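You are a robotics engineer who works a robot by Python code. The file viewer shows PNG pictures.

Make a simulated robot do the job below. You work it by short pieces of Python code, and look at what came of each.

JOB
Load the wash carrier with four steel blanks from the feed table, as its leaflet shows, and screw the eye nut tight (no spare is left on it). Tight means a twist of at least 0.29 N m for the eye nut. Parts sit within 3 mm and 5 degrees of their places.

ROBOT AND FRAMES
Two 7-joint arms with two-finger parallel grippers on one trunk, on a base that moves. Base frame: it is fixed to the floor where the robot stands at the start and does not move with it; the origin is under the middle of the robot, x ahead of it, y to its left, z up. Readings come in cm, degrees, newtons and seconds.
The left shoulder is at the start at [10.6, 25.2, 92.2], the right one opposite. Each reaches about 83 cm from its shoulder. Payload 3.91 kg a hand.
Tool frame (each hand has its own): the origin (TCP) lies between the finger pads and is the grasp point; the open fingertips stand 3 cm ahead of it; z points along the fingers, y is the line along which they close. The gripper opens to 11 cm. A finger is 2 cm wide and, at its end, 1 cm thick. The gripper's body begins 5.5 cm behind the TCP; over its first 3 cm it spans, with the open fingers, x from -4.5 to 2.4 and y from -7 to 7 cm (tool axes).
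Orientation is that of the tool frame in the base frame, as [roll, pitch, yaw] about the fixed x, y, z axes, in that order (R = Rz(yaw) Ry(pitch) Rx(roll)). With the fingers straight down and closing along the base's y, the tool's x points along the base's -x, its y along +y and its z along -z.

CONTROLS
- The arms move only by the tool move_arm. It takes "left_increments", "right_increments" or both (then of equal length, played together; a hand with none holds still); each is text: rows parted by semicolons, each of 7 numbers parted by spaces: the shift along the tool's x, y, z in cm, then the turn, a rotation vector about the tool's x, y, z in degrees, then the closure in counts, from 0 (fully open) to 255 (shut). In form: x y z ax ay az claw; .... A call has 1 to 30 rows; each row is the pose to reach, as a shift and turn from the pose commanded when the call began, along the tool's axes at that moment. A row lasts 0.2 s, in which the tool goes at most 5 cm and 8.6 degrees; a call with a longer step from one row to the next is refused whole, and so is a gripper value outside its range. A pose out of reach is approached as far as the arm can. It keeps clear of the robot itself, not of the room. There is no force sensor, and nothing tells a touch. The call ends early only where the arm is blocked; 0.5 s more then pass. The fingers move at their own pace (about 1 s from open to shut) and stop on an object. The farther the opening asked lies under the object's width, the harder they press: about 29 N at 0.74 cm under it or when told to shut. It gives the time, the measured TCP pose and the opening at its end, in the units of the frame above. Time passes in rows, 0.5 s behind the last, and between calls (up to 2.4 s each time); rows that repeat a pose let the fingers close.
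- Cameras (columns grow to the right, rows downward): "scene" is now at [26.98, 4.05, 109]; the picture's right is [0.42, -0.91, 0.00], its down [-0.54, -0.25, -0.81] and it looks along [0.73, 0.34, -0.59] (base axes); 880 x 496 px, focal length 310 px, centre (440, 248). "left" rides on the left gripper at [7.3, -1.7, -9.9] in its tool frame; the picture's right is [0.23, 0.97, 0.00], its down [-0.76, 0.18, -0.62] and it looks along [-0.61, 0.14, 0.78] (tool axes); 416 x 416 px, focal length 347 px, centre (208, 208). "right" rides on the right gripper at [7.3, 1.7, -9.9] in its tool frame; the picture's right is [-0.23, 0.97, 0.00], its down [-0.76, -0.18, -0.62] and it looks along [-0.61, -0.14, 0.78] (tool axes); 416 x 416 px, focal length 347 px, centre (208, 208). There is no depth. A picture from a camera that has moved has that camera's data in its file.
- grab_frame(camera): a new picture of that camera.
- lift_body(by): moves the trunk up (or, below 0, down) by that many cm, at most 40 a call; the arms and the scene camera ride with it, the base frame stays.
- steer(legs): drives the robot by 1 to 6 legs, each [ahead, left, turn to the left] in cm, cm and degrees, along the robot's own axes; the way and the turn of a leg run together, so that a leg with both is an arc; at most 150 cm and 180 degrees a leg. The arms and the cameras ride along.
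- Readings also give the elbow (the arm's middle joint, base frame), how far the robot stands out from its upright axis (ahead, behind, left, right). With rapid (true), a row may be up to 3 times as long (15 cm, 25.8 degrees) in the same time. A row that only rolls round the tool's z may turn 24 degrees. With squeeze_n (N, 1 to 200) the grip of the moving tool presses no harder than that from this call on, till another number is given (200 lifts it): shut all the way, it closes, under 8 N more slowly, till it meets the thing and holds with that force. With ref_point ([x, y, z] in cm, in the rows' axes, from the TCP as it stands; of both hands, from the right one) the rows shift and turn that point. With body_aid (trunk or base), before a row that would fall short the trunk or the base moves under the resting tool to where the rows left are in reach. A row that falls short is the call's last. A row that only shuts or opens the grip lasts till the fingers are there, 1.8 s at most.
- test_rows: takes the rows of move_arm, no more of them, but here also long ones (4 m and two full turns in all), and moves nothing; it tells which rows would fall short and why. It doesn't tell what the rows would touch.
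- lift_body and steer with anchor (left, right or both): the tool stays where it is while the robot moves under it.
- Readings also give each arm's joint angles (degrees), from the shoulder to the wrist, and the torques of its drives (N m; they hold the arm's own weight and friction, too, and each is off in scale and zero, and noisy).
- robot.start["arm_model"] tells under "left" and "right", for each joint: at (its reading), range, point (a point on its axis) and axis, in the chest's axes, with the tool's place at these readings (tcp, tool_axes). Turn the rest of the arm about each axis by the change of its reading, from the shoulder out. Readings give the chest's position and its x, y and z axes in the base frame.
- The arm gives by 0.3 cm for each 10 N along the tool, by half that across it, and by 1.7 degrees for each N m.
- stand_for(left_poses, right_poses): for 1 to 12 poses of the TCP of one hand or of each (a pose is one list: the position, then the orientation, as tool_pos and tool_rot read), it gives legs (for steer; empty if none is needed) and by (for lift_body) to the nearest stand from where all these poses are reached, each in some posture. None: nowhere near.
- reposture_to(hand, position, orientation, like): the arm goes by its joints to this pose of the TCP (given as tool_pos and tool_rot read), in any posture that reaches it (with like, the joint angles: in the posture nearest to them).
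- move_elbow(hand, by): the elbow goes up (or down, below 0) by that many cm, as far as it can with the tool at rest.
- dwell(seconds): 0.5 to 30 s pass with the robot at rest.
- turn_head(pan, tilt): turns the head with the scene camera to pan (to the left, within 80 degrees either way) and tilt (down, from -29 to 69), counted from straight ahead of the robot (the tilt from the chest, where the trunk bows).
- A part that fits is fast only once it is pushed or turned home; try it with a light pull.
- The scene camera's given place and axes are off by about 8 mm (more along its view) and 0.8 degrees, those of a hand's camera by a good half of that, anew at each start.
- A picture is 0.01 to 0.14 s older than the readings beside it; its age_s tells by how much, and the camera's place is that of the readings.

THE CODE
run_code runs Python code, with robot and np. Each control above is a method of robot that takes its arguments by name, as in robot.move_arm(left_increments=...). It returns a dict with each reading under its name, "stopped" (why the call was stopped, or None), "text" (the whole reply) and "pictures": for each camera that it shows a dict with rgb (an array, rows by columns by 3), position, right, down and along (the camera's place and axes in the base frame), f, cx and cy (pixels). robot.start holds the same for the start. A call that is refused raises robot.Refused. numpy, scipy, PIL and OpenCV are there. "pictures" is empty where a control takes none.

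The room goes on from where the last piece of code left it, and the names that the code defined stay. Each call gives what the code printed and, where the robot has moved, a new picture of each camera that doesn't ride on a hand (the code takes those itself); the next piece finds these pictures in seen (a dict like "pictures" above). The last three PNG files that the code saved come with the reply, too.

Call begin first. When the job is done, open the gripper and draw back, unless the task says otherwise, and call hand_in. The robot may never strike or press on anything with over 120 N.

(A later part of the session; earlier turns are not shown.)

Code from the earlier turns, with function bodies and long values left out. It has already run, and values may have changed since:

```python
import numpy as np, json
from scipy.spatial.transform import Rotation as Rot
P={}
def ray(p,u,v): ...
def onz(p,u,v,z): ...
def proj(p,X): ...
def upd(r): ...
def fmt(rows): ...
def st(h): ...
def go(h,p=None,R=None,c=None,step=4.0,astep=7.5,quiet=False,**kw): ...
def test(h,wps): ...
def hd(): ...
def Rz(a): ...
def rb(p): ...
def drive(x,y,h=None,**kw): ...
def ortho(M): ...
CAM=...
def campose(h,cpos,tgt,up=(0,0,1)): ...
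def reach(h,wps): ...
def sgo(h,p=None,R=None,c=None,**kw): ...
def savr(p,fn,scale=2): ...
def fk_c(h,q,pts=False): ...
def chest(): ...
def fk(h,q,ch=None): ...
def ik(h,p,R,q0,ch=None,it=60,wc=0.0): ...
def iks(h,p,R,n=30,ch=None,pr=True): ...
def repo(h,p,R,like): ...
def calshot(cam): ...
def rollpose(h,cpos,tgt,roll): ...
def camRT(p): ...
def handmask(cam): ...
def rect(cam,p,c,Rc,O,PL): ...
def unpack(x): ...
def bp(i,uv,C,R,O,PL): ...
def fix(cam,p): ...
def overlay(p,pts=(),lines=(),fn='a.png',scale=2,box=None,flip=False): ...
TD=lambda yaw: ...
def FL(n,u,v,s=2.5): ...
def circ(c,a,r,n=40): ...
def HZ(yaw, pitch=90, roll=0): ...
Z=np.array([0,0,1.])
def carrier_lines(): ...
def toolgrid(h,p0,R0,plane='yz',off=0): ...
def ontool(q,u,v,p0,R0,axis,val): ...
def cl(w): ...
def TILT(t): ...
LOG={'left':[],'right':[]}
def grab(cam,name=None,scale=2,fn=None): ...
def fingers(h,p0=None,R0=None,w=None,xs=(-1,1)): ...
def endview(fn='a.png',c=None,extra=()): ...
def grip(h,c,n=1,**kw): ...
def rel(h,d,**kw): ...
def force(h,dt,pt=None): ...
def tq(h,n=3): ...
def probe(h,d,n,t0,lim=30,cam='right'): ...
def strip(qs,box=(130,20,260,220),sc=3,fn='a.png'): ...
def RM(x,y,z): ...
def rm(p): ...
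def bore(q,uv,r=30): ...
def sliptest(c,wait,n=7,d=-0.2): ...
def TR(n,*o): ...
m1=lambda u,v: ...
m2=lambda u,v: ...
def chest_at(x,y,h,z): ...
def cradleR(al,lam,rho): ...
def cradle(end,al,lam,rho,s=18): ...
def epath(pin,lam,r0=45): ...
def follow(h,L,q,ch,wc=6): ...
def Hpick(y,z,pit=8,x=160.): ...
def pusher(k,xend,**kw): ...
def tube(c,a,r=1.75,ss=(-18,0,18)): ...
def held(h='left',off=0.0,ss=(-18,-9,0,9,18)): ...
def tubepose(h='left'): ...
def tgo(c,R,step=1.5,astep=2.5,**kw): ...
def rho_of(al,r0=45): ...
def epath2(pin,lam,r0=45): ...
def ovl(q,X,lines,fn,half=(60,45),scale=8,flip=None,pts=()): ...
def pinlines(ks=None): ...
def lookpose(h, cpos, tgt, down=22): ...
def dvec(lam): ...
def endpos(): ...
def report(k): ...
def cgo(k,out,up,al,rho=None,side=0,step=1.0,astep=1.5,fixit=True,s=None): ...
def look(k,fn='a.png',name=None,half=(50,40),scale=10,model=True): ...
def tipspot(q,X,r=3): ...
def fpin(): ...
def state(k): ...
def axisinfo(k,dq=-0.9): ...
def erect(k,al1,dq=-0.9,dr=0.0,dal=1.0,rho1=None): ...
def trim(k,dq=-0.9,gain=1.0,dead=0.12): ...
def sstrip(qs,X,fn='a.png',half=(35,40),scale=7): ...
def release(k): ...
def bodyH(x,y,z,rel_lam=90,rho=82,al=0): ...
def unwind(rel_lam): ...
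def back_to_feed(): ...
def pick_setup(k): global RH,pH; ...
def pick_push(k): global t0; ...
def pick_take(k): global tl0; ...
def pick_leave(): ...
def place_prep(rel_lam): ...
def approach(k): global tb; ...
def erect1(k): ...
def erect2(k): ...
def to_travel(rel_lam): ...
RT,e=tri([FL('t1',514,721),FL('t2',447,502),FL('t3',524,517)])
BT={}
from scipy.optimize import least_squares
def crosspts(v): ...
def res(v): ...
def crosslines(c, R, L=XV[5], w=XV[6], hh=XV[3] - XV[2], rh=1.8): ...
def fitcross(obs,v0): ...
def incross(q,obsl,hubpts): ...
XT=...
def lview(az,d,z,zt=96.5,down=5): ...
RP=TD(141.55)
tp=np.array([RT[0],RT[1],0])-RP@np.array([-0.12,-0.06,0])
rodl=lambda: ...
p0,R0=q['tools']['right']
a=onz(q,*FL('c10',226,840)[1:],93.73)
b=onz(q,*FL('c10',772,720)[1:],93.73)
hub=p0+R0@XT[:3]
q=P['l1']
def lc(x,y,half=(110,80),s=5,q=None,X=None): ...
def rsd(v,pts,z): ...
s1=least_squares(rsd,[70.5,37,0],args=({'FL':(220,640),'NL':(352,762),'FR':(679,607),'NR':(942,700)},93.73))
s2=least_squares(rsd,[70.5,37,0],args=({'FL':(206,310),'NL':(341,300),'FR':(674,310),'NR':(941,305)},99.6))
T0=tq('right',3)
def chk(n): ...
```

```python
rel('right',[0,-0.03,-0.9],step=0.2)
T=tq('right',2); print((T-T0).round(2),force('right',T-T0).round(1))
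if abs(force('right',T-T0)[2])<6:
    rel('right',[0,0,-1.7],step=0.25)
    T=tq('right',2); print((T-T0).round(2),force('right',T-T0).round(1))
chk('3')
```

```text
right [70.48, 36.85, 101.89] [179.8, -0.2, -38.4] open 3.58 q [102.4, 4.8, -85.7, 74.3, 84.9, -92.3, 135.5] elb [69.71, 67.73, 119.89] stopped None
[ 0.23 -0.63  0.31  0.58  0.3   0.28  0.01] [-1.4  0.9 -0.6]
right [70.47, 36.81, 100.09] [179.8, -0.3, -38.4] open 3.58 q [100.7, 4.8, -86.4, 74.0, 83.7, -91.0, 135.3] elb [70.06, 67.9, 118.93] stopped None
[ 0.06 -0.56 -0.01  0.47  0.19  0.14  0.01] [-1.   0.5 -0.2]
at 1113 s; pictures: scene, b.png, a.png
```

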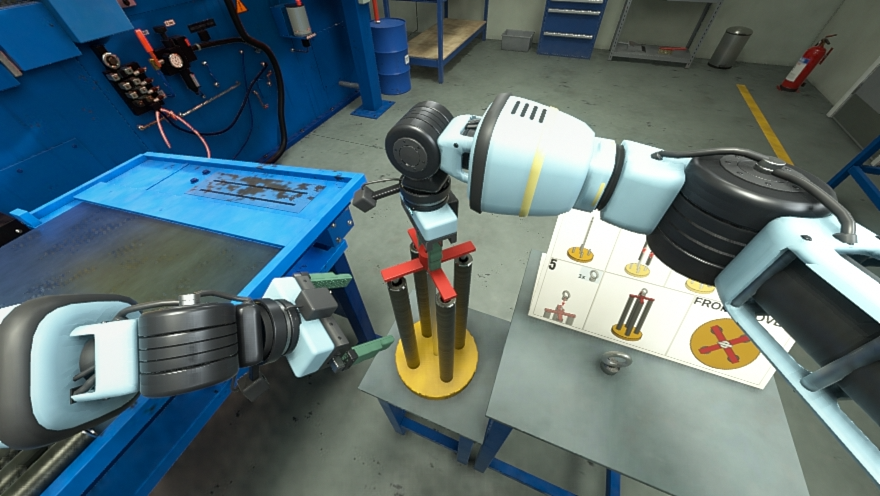

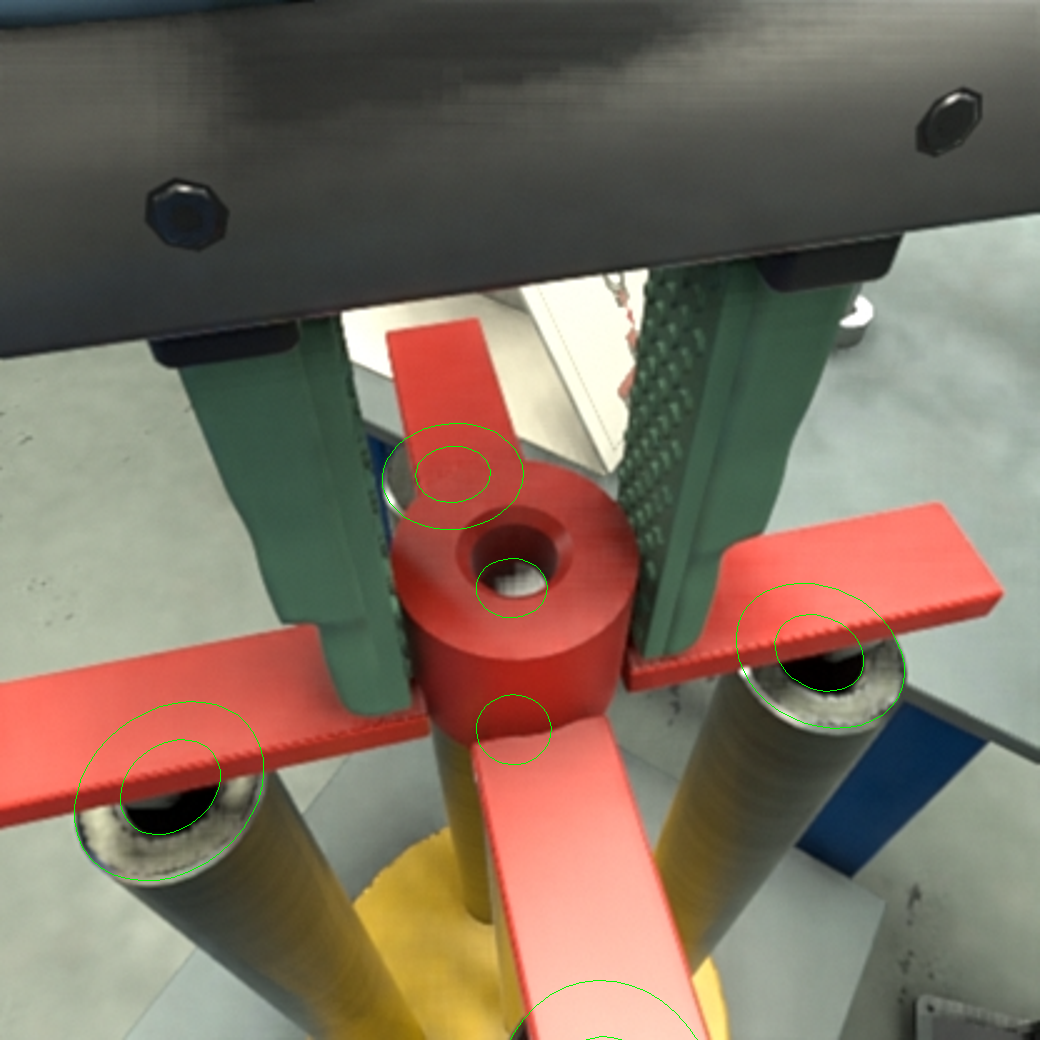

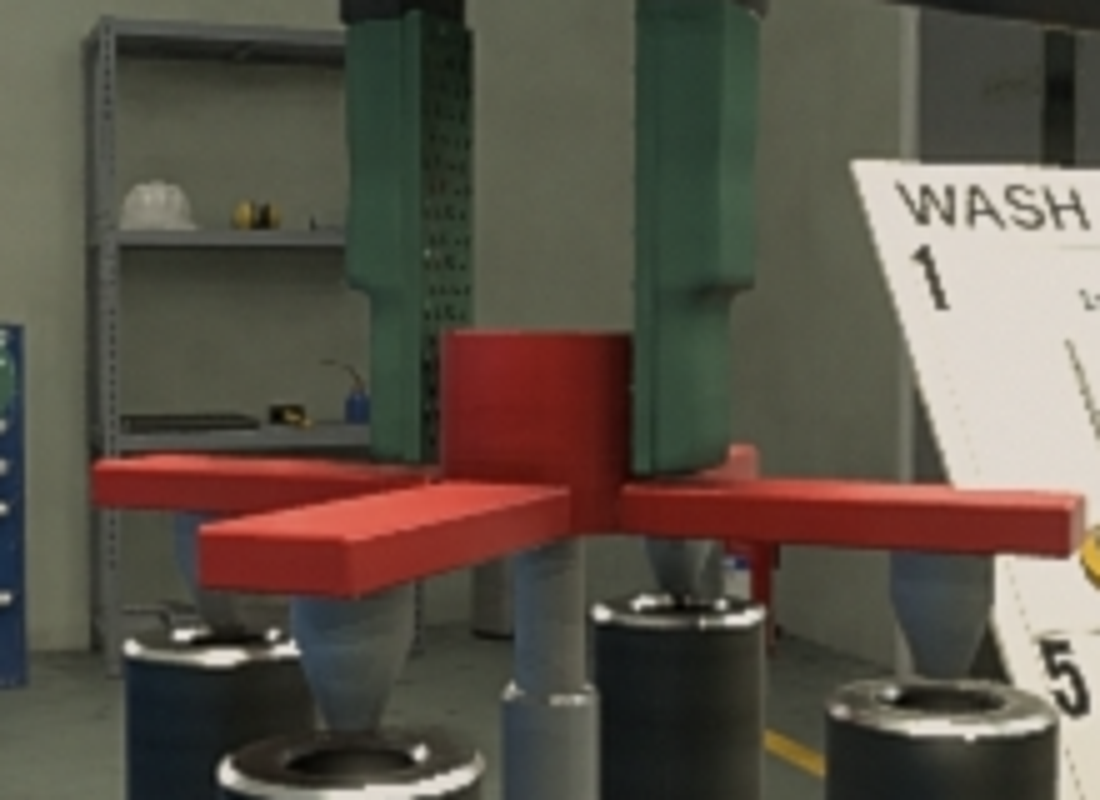

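```python
for dz in [1.2,0.6,0.25,0.2,0.2,0.2]:
    rel('right',[0,0,-dz],step=0.2)
    T=tq('right',2); F=force('right',T-T0); print((T-T0).round(2),F.round(1))
    if F[2]>6: break
chk('4')
```

```text
right [70.51, 36.9, 98.91] [-179.8, -0.1, -38.5] open 3.58 q [99.7, 4.4, -86.9, 73.1, 82.9, -90.5, 134.9] elb [70.3, 67.69, 118.01] stopped None
[-0.68 -1.34 -0.02  1.02  0.5   0.47 -0.01] [-2.5  1.8  1. ]
right [70.57, 36.82, 98.27] [-179.8, -0.2, -38.6] open 3.58 q [99.0, 4.4, -87.2, 73.0, 82.5, -90.0, 134.9] elb [70.06, 67.89, 117.44] stopped None
[-0.15 -1.38  0.07  0.99  0.37  0.32 -0.11] [-2.2  1.3 -0. ]
right [70.5, 36.82, 98.05] [-179.9, -0.2, -38.6] open 3.58 q [98.9, 4.5, -87.2, 73.2, 82.3, -89.8, 135.0] elb [70.0, 67.5, 117.72] stopped None
[-0.81 -0.62 -0.18  1.11  0.43  0.06 -0.12] [-2.2 -0.2  0.6]
right [70.5, 36.9, 97.97] [-179.9, -0.2, -38.6] open 3.58 q [98.7, 4.4, -87.3, 73.1, 82.2, -89.6, 134.9] elb [70.07, 67.75, 117.46] stopped None
[-0.47 -0.81 -0.08  1.    0.39  0.05 -0.1 ] [-2.1 -0.1  0.1]
right [70.45, 36.74, 97.77] [-179.9, 0.0, -38.5] open 3.58 q [98.6, 4.4, -87.5, 73.1, 81.9, -89.5, 135.0] elb [70.22, 67.74, 117.67] stopped None
[-1.73 -0.58 -0.79  0.9   0.52  0.   -0.08] [-2.5 -0.6  2.4]
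right [70.46, 36.73, 97.75] [180.0, 0.0, -38.5] open 3.58 q [98.5, 4.4, -87.5, 73.1, 81.8, -89.4, 135.0] elb [69.95, 67.54, 117.17] stopped None
[-3.84 -0.82 -1.64  1.01  0.61 -0.11 -0.08] [-3.3 -1.   6. ]
at 1125 s; pictures: scene, b.png, a.png
```

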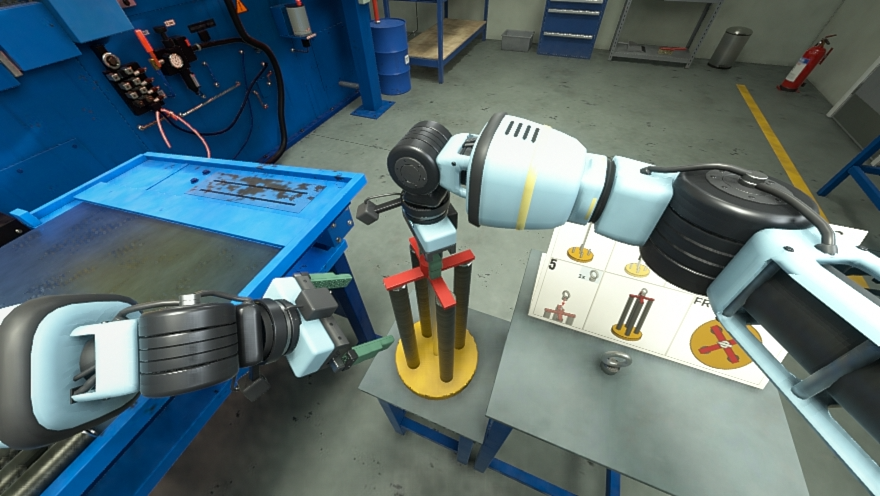

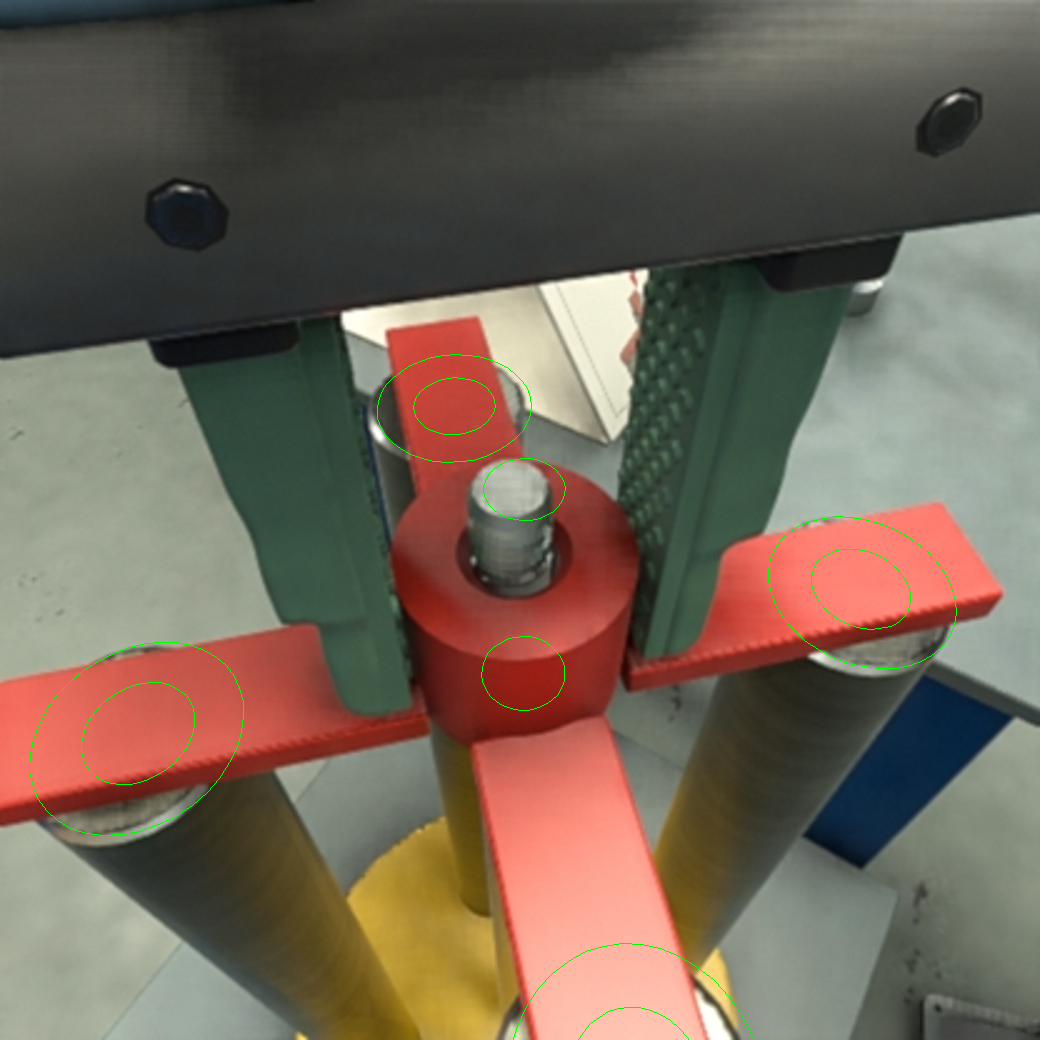

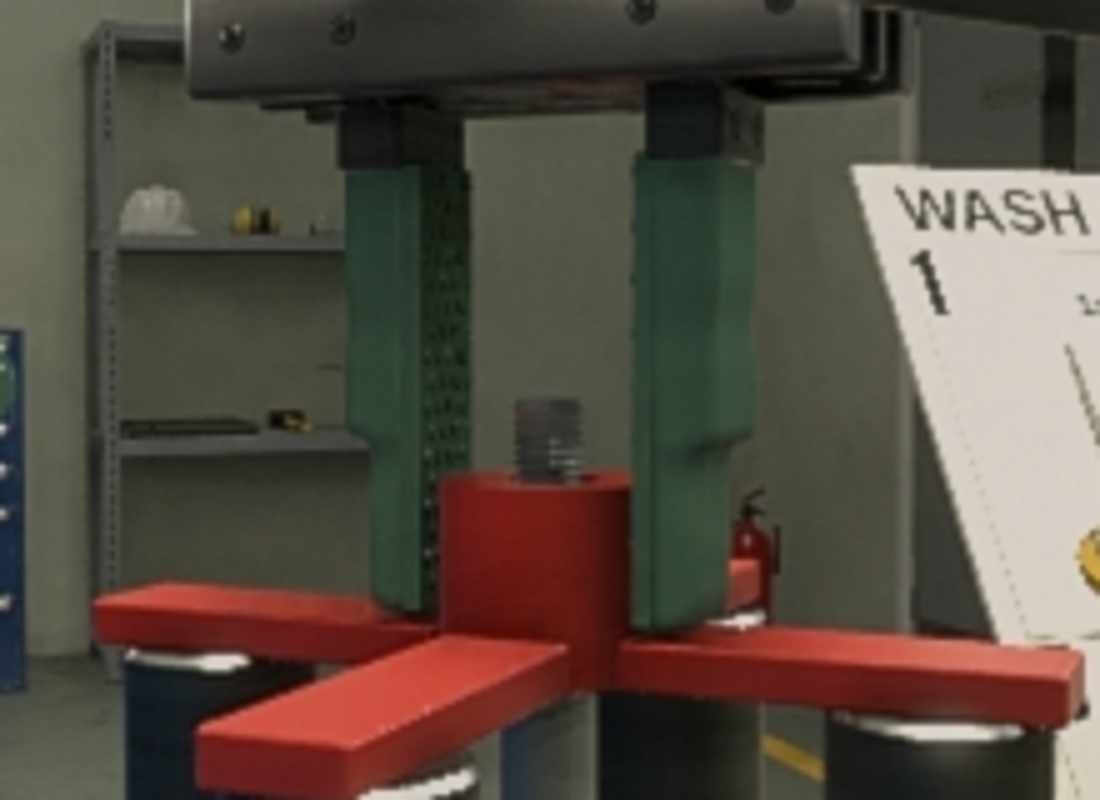

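```python
rel('right',[0,0,-0.3],step=0.15)
T=tq('right',2); F=force('right',T-T0); print((T-T0).round(2),F.round(1))
rel('right',[0,0,0.45],step=0.15)
grip('right',cl(6.5))
rel('right',[0,0,8],step=1.5)
q=grab('right','r5'); savr(q,'b.png',2.5)
q=grab('left','l5'); ovl(q,RT-[0,0,2],[],'a.png',half=(110,80),scale=5);
```

```text
right [70.46, 36.73, 97.75] [180.0, -0.1, -38.5] open 3.58 q [98.4, 4.3, -87.4, 72.8, 81.8, -89.4, 134.8] elb [70.0, 67.61, 117.17] stopped None
[-5.83 -0.23 -2.73  0.41  0.31  0.37 -0.14] [-1.6  1.4 11.3]
right [70.46, 36.74, 97.75] [180.0, -0.1, -38.5] open 3.58 q [98.5, 4.5, -87.3, 73.2, 81.8, -89.5, 135.0] elb [69.93, 67.81, 117.38] stopped None
right [70.5, 36.85, 97.69] [180.0, -0.1, -38.5] open 6.59 q [98.3, 4.4, -87.3, 73.1, 81.7, -89.5, 135.0] elb [69.9, 67.58, 117.44] stopped None
right [70.35, 36.83, 105.55] [180.0, -0.1, -38.5] open 6.59 q [105.6, 4.4, -83.1, 73.9, 87.0, -96.1, 135.7] elb [69.66, 67.71, 121.35] stopped None
at 1130 s; pictures: scene, b.png, a.png
```

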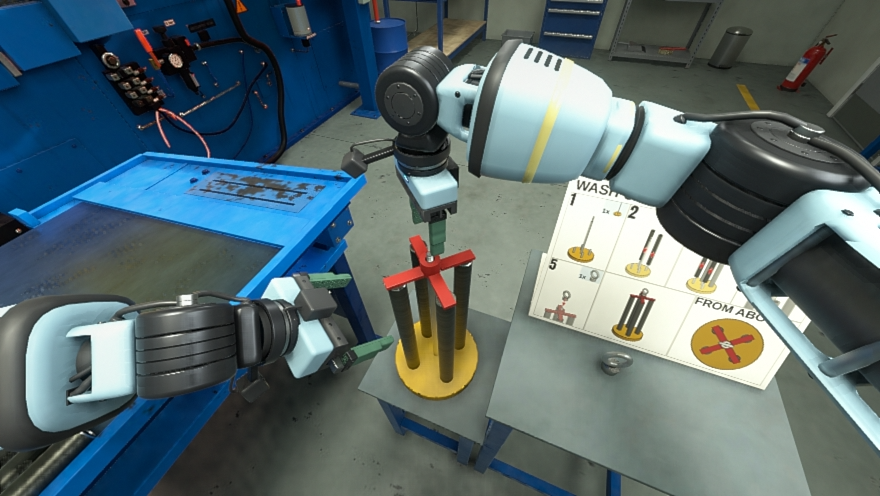

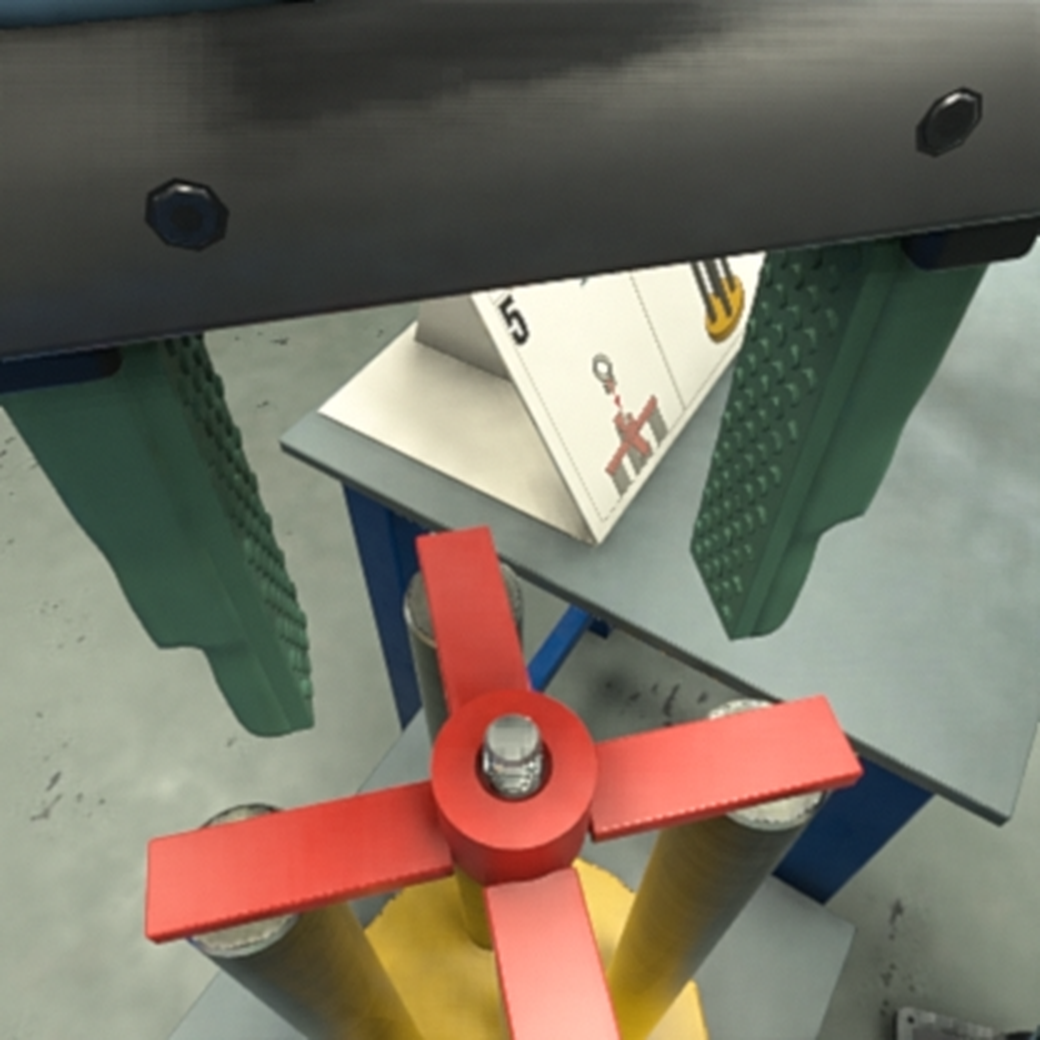

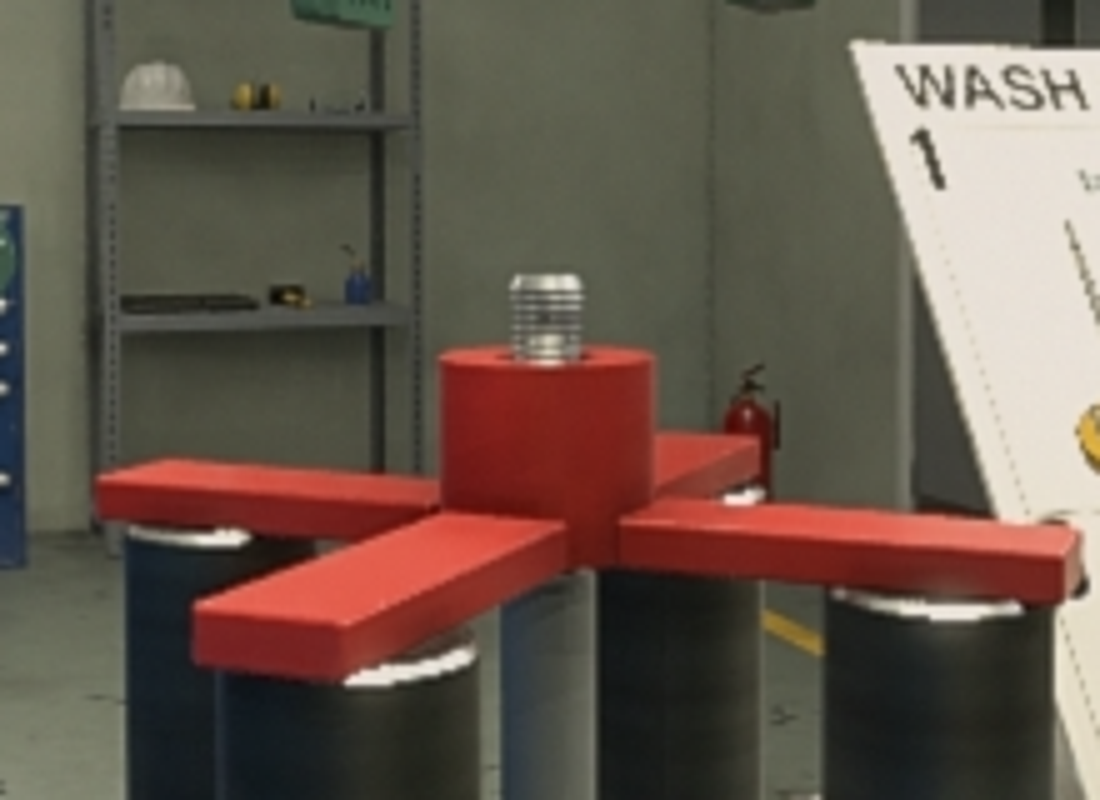

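```python
grip('right',0)
sgo('right',np.array([70.5,52,107]),TD(160),step=3)
sgo('right',np.array([69,70,100]),TD(-165),step=3)
sgo('right',np.array([66,72.3,91]),TD(-165),step=2)
q=grab('right','n2'); savr(q,'a.png',2.5)
sgo('right',np.array([68,69,90]),TD(150),step=2)
q=grab('right','n3'); savr(q,'b.png',2.5)
sgo('right',np.array([68,75,90]),TD(-120),step=2)
q=grab('right','n4'); savr(q,'c.png',2.5)
```

```text
right [70.36, 36.83, 105.55] [180.0, -0.1, -38.4] open 10.97 q [105.6, 4.4, -83.1, 73.9, 87.0, -96.1, 135.7] elb [69.66, 67.71, 121.35] stopped None
right [70.66, 52.11, 106.95] [180.0, -0.2, -20.1] open 10.97 q [105.6, 30.6, -81.1, 107.8, 91.7, -98.0, 125.2] elb [65.42, 82.07, 121.42] stopped None
right [69.08, 69.91, 100.12] [180.0, 0.1, 15.2] open 10.97 q [96.0, 63.8, -83.1, 129.1, 84.6, -90.7, 77.6] elb [70.74, 100.81, 118.86] stopped None
right [65.93, 72.36, 90.97] [180.0, 0.0, 15.1] open 10.97 q [87.3, 65.7, -89.4, 120.8, 74.2, -79.4, 69.3] elb [71.75, 102.04, 116.54] stopped None
right [67.86, 68.81, 90.02] [-179.9, 0.0, -30.3] open 10.97 q [83.6, 59.5, -87.0, 121.2, 71.3, -81.8, 121.1] elb [70.59, 99.38, 114.36] stopped None
right [68.07, 75.2, 90.11] [179.9, 0.2, 60.0] open 10.97 q [88.0, 71.0, -94.2, 125.8, 71.9, -75.9, 25.1] elb [73.58, 104.38, 117.2] stopped None
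at 1141 s; pictures: scene, a.png, b.png, c.png
```

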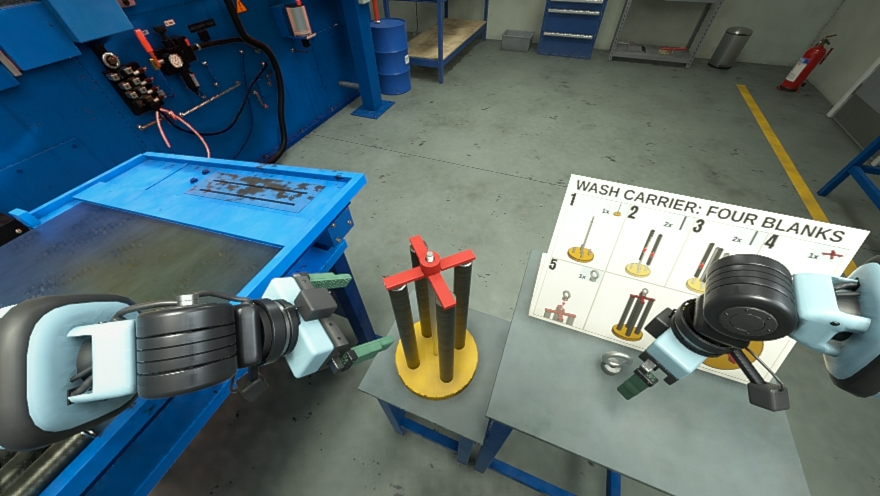

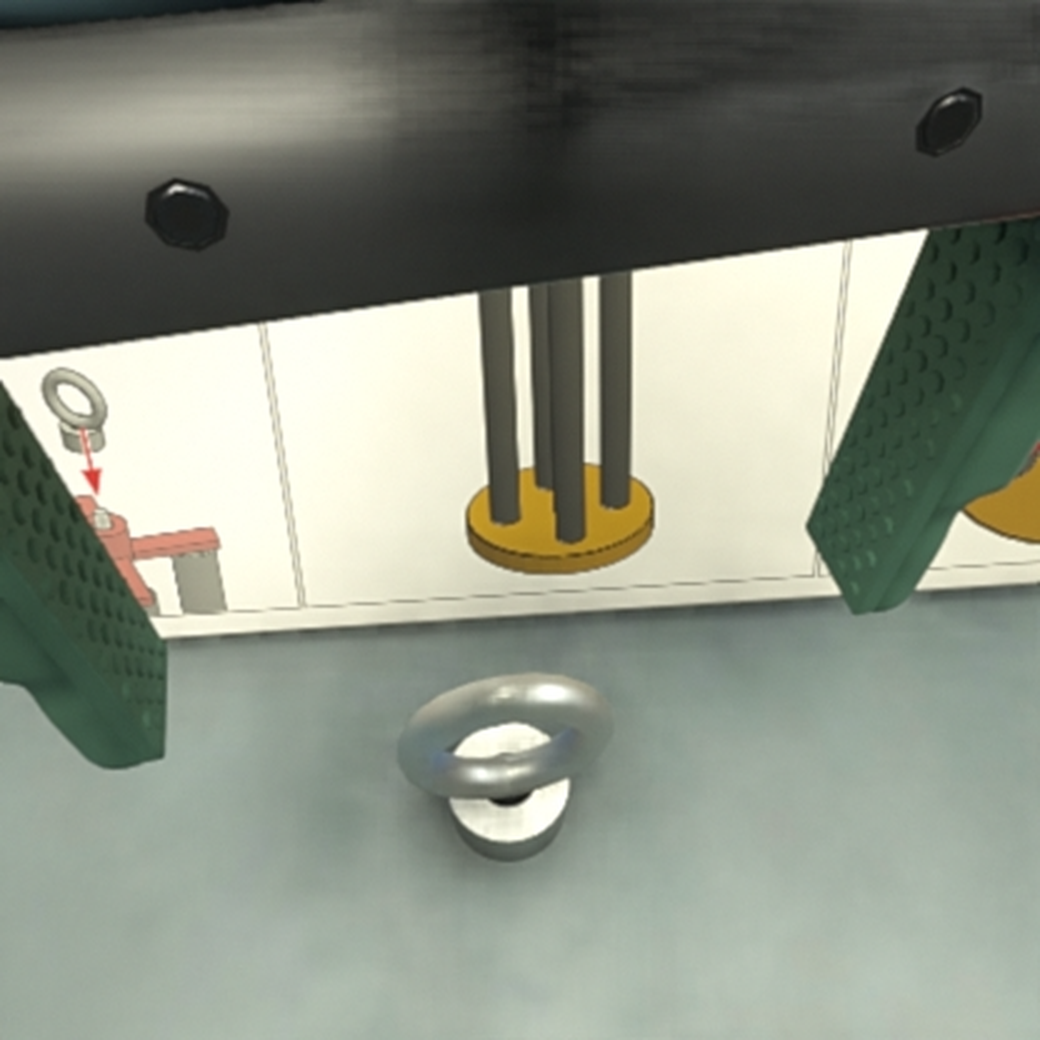

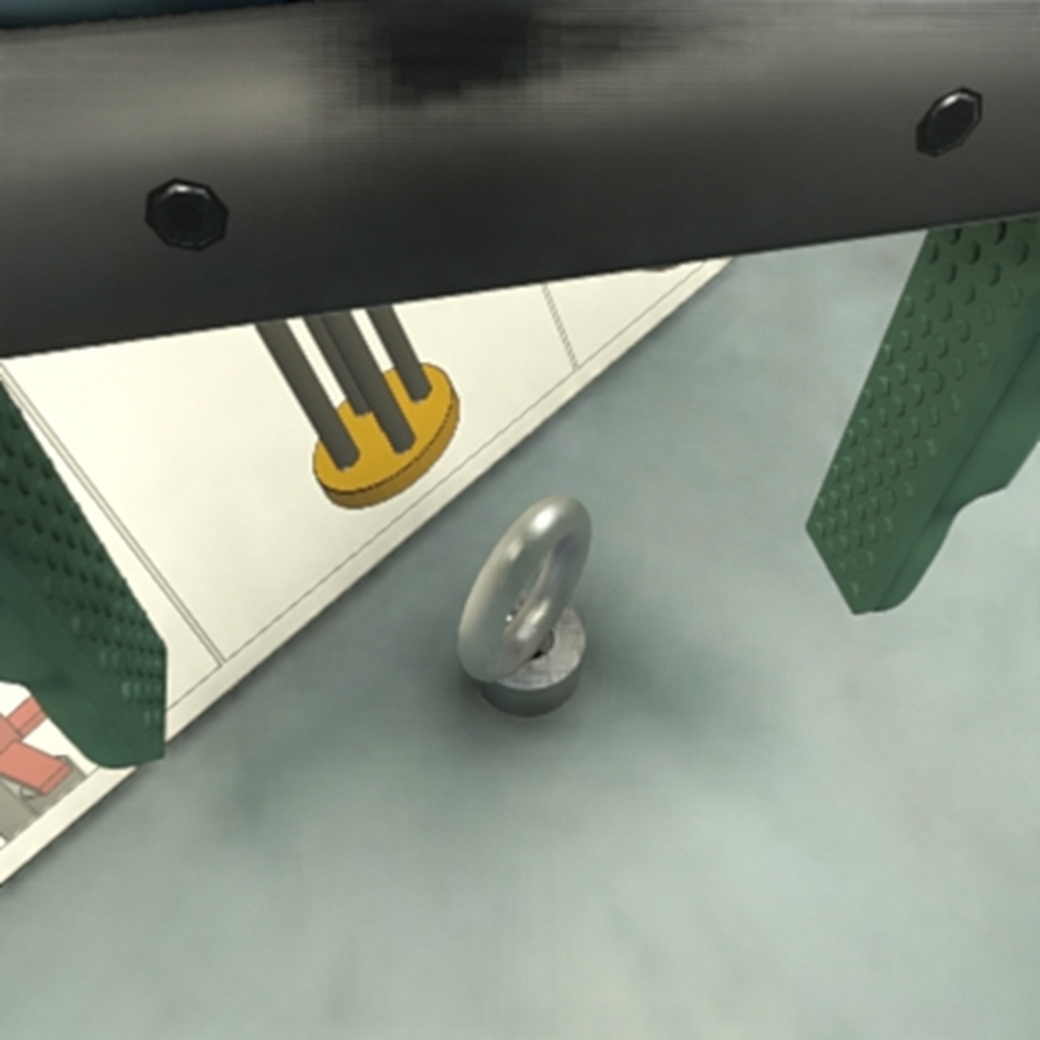

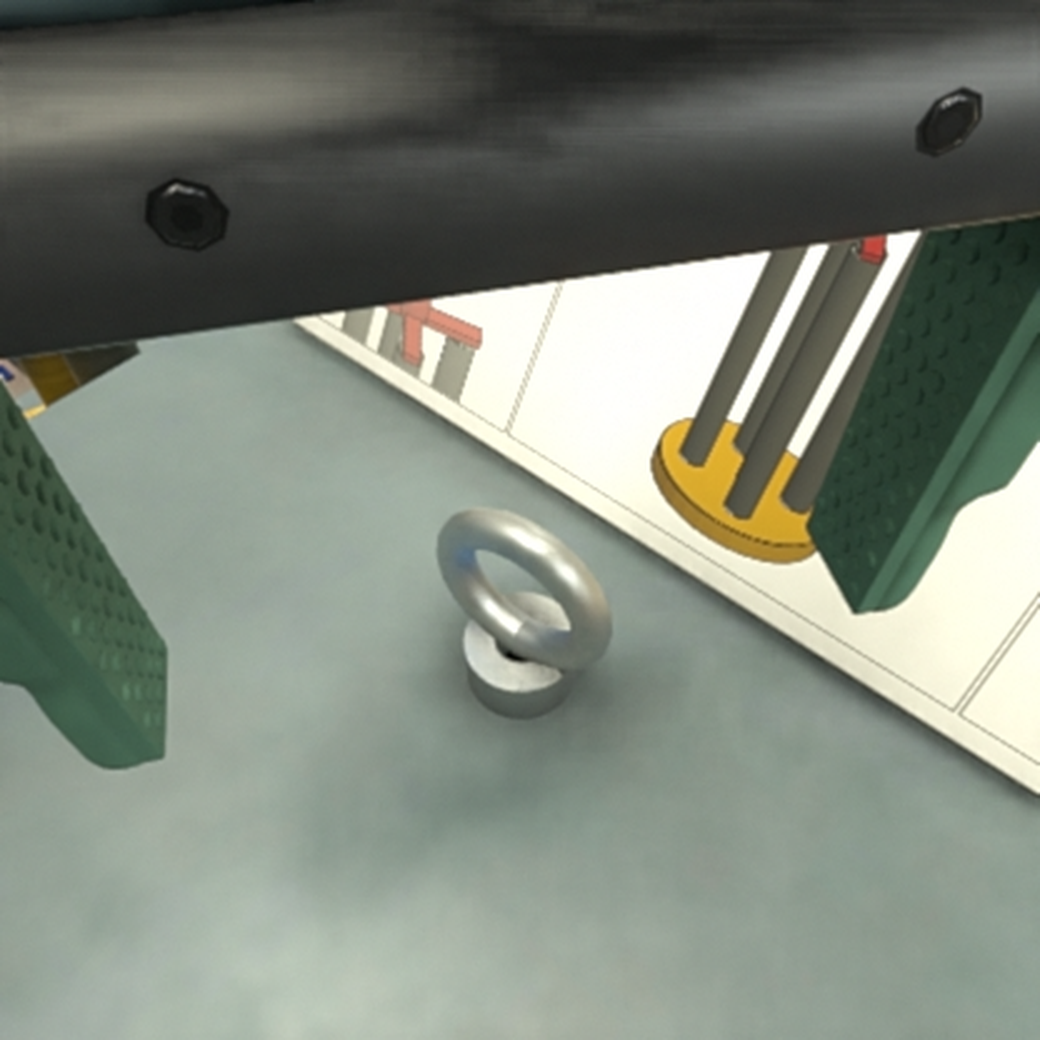

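```python
ringo={'n2':[(398,747),(613,718),(535,673),(480,798),(440,694)],'n3':[(559,495),(592,530),(458,645),(485,682),(497,549)],'n4':[(436,553),(487,508),(612,627),(575,671),(560,543)],'n1':[(405,592),(578,565),(520,513),(465,640)],'pt1':[(250,497),(381,512),(310,449),(318,560)]}
ringi={'n4':[(487,549),(570,622)],'n1':[(443,597),(546,562),(520,551)],'pt1':[(279,487),(353,503),(312,474),(318,529)],'n2':[(505,724)]}
colt={'n2':[(449,795),(569,793),(509,846)],'n3':[(586,645),(530,689)],'n4':[(462,648),(515,692)],'n1':[(497,672),(447,643),(546,630)]}
colb={'n2':[(508,861)],'n3':[(530,717)],'n4':[(520,719)],'n1':[(497,695)],'pt1':[(329,606)]}
nn=['n1','n2','n3','n4','pt1']
def raydist(q,u,w,pts):
    o,d=ray(q,*FL('',u,w)[1:]); e=np.array(pts)-o; return np.min(np.linalg.norm(e-np.outer(e@d,d),axis=1))
def nres(v):
    x,y,zr,az,Rm,r,rc,zt,zb=v[:9]; out=[]
    for i,n in enumerate(nn):
        off=v[9+3*i:12+3*i]; c=np.array([x,y,0])+off
        ring=circ(c+[0,0,zr],Rz(az)@[0,1,0],Rm,360)
        for u,w in ringo.get(n,[])+ringi.get(n,[]): out.append((raydist(P[n],u,w,ring)-r)/0.03)
        for u,w in colt.get(n,[]): out.append((np.linalg.norm((onz(P[n],*FL('',u,w)[1:],zt+off[2])-c)[:2])-rc)/0.03)
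        for u,w in colb.get(n,[]): out.append((np.linalg.norm((onz(P[n],*FL('',u,w)[1:],zb+off[2])-c)[:2])-rc)/0.03)
    return np.r_[out,v[9:]/0.1]
s=least_squares(nres,np.r_[65.1,72.06,81.8,105,1.8,0.5,1.4,79.3,77.8,np.zeros(15)]); NV=s.x.copy(); print(NV.round(2),np.abs(s.fun).max())
def nutlines(c,R):
    # c = centre of the collar's bottom; R: x in the ring's plane, z up
    hr=NV[2]-NV[8]; hc=NV[7]-NV[8]
    return [circ(c+R[:,2]*hr,R[:,1],NV[4]+NV[5]),circ(c+R[:,2]*hr,R[:,1],NV[4]-NV[5]),circ(c,R[:,2],NV[6]),circ(c+R[:,2]*hc,R[:,2],NV[6])]
NB=np.array([NV[0],NV[1],NV[8]])
ovl(P['n4'],NB+[0,0,3],nutlines(NB,Rz(NV[3])),'a.png',half=(60,60),scale=7);
```

```text
[ 65.14  72.07  81.9  101.62   1.97   0.49   1.52  79.59  78.14  -0.01   0.16   0.04  -0.03  -0.07   0.06  -0.01  -0.07  -0.03   0.03  -0.07   0.     0.02
   0.05  -0.08] 4.011893585963604
at 1141 s; pictures: a.png
```

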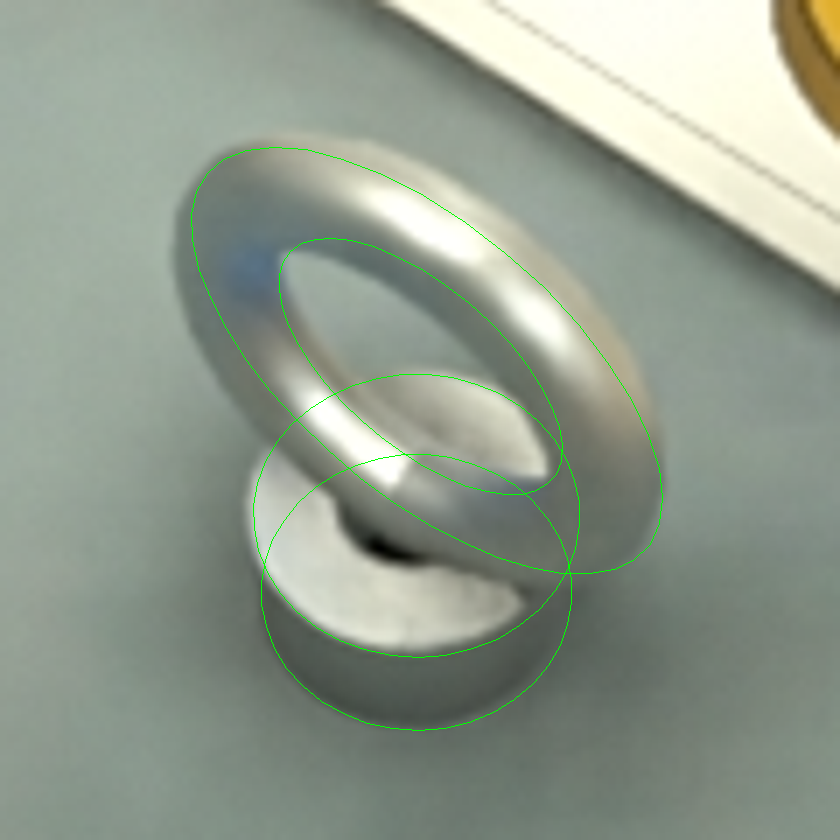

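```python
print('leaflet foot',onz(P['n4'],*FL('',960,745)[1:],78),onz(P['n4'],*FL('',500,455)[1:],78))
RN=TD(NV[3]+180)
grip('right',cl(4.5))
sgo('right',np.array([NB[0],NB[1],91.0]),RN,step=2)
sgo('right',np.array([NB[0],NB[1],88.2]),RN,step=1)
upd(robot.dwell(seconds=1))
q=grab('right','n5'); overlay(q,lines=nutlines(NB,Rz(NV[3]))+fingers('right'),fn='a.png',scale=2.5,flip=True);
```

```text
leaflet foot [58.34012194 81.3317897  78.        ] [60.14494849 65.57965166 78.        ]
right [68.05, 75.21, 90.13] [179.9, 0.2, 60.0] open 4.56 q [88.1, 71.0, -94.1, 125.8, 71.9, -75.9, 25.1] elb [73.58, 104.38, 117.2] stopped None
right [65.13, 71.9, 90.86] [179.9, -0.2, 101.8] open 4.56 q [92.2, 64.4, -95.1, 118.6, 75.6, -77.5, -17.7] elb [71.08, 101.22, 117.29] stopped None
right [65.23, 72.09, 88.12] [179.9, -0.1, 101.5] open 4.56 q [89.1, 63.4, -96.1, 116.8, 72.8, -74.6, -17.6] elb [70.7, 101.02, 116.06] stopped None
at 1145 s; pictures: scene, a.png
```

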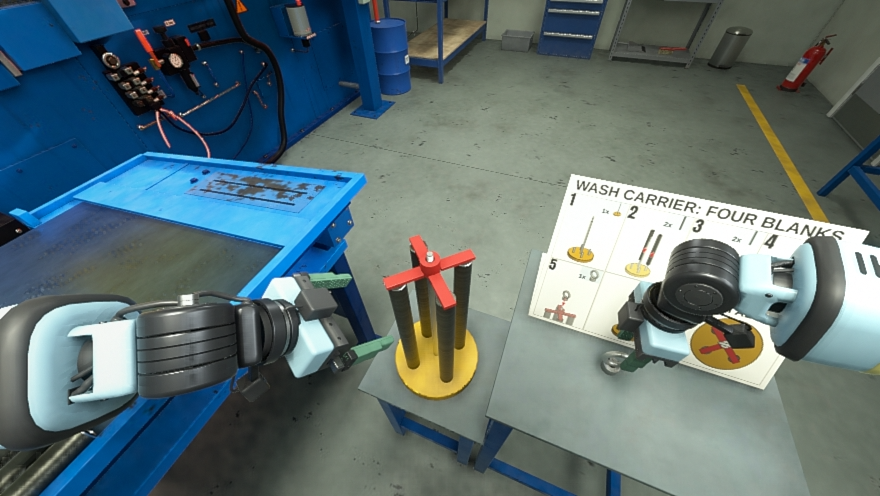

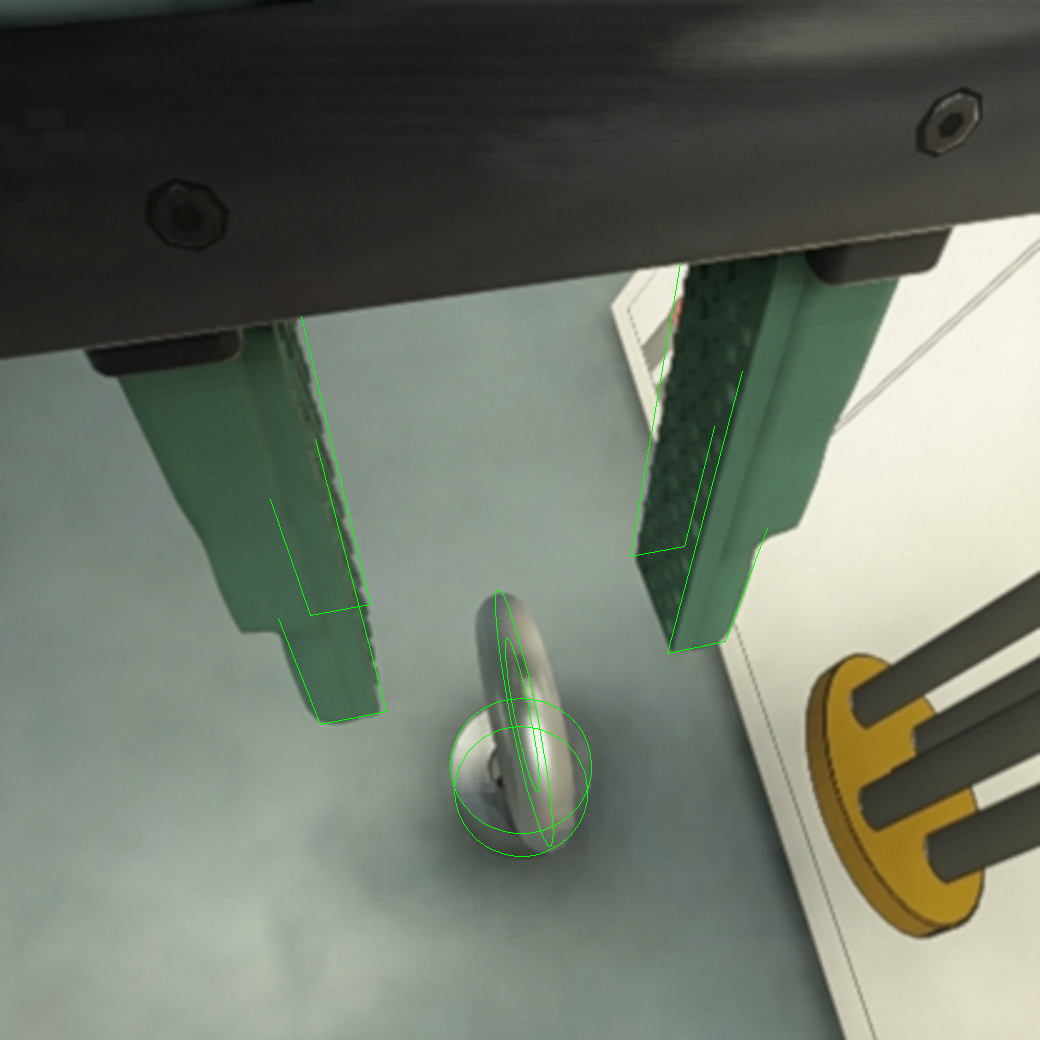

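```python
rel('right',[-0.05,0,-2.8],step=0.6)
q=grab('right','n6'); overlay(q,lines=nutlines(NB,Rz(NV[3]))+fingers('right'),fn='b.png',scale=2.5,flip=True)
# is the nut still there?
u,w=proj(q,NB+[0,0,3.8]).astype(int); print(q['rgb'][w-3:w+4,u-3:u+4].mean((0,1)))
```

```text
right [65.12, 72.2, 85.28] [179.9, -0.1, 101.5] open 4.56 q [86.1, 62.0, -97.0, 114.2, 70.1, -71.6, -17.7] elb [71.05, 100.25, 114.95] stopped None
[115.06122449 122.95918367 110.53061224]
at 1147 s; pictures: scene, b.png
```

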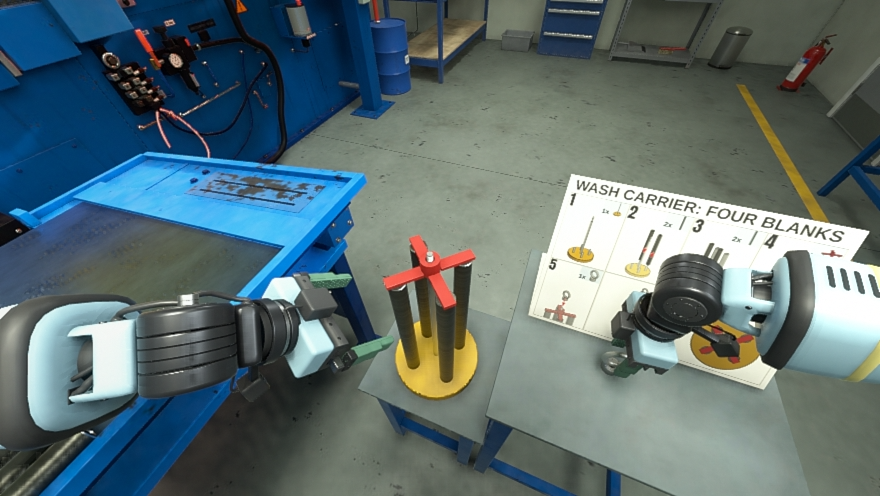

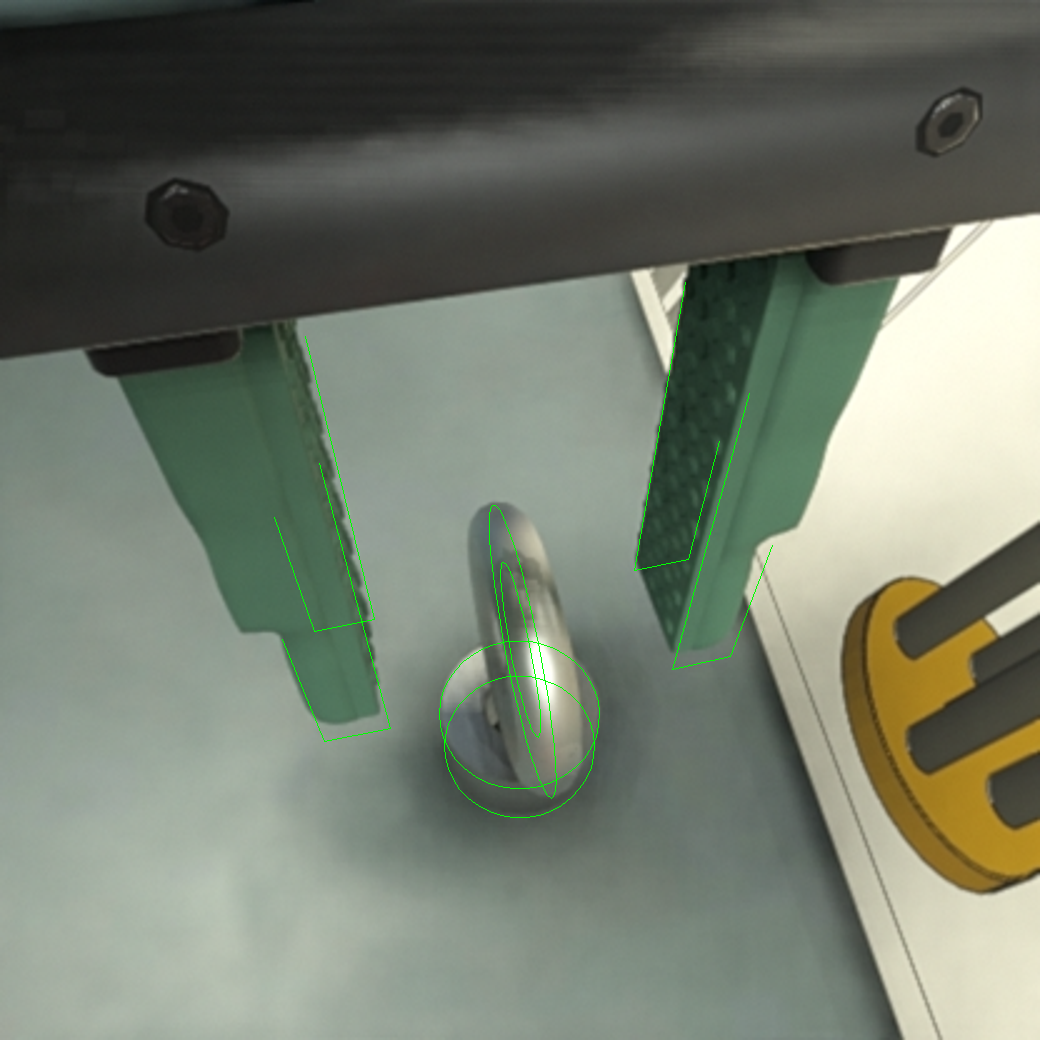

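```python
Lg=LOG['right']; cm=np.array([a for a,b in Lg]); print(len(Lg),cm.mean(0),cm.std(0))
rv=np.array([Rot.from_matrix(CAM['right'][1].T@b).as_rotvec(degrees=True) for a,b in Lg]); print(rv.mean(0),rv.std(0))
rel('right',[0,-0.05,-2.45],step=0.5)
q=grab('right','n7'); overlay(q,lines=nutlines(NB,Rz(NV[3])),fn='b.png',scale=2.5,flip=True)
c,Rc=q['raw']; Rt=Rc@CAM['right'][1].T; print('tcp from cam',c-Rt@CAM['right'][0])
```

```text
74 [ 7.33858093  1.67790161 -9.79114013] [0.07804666 0.08218996 0.09056487]
[ 0.04050472 -0.0049059  -0.15098007] [0.07400421 0.06837567 0.08347682]
right [65.07, 72.22, 83.0] [179.9, -0.2, 101.5] open 4.56 q [83.5, 60.6, -97.8, 111.6, 68.0, -69.1, -17.8] elb [70.81, 99.87, 113.89] stopped None
tcp from cam [65.19762303 72.17235917 82.62539987]
at 1148 s; pictures: scene, b.png
```

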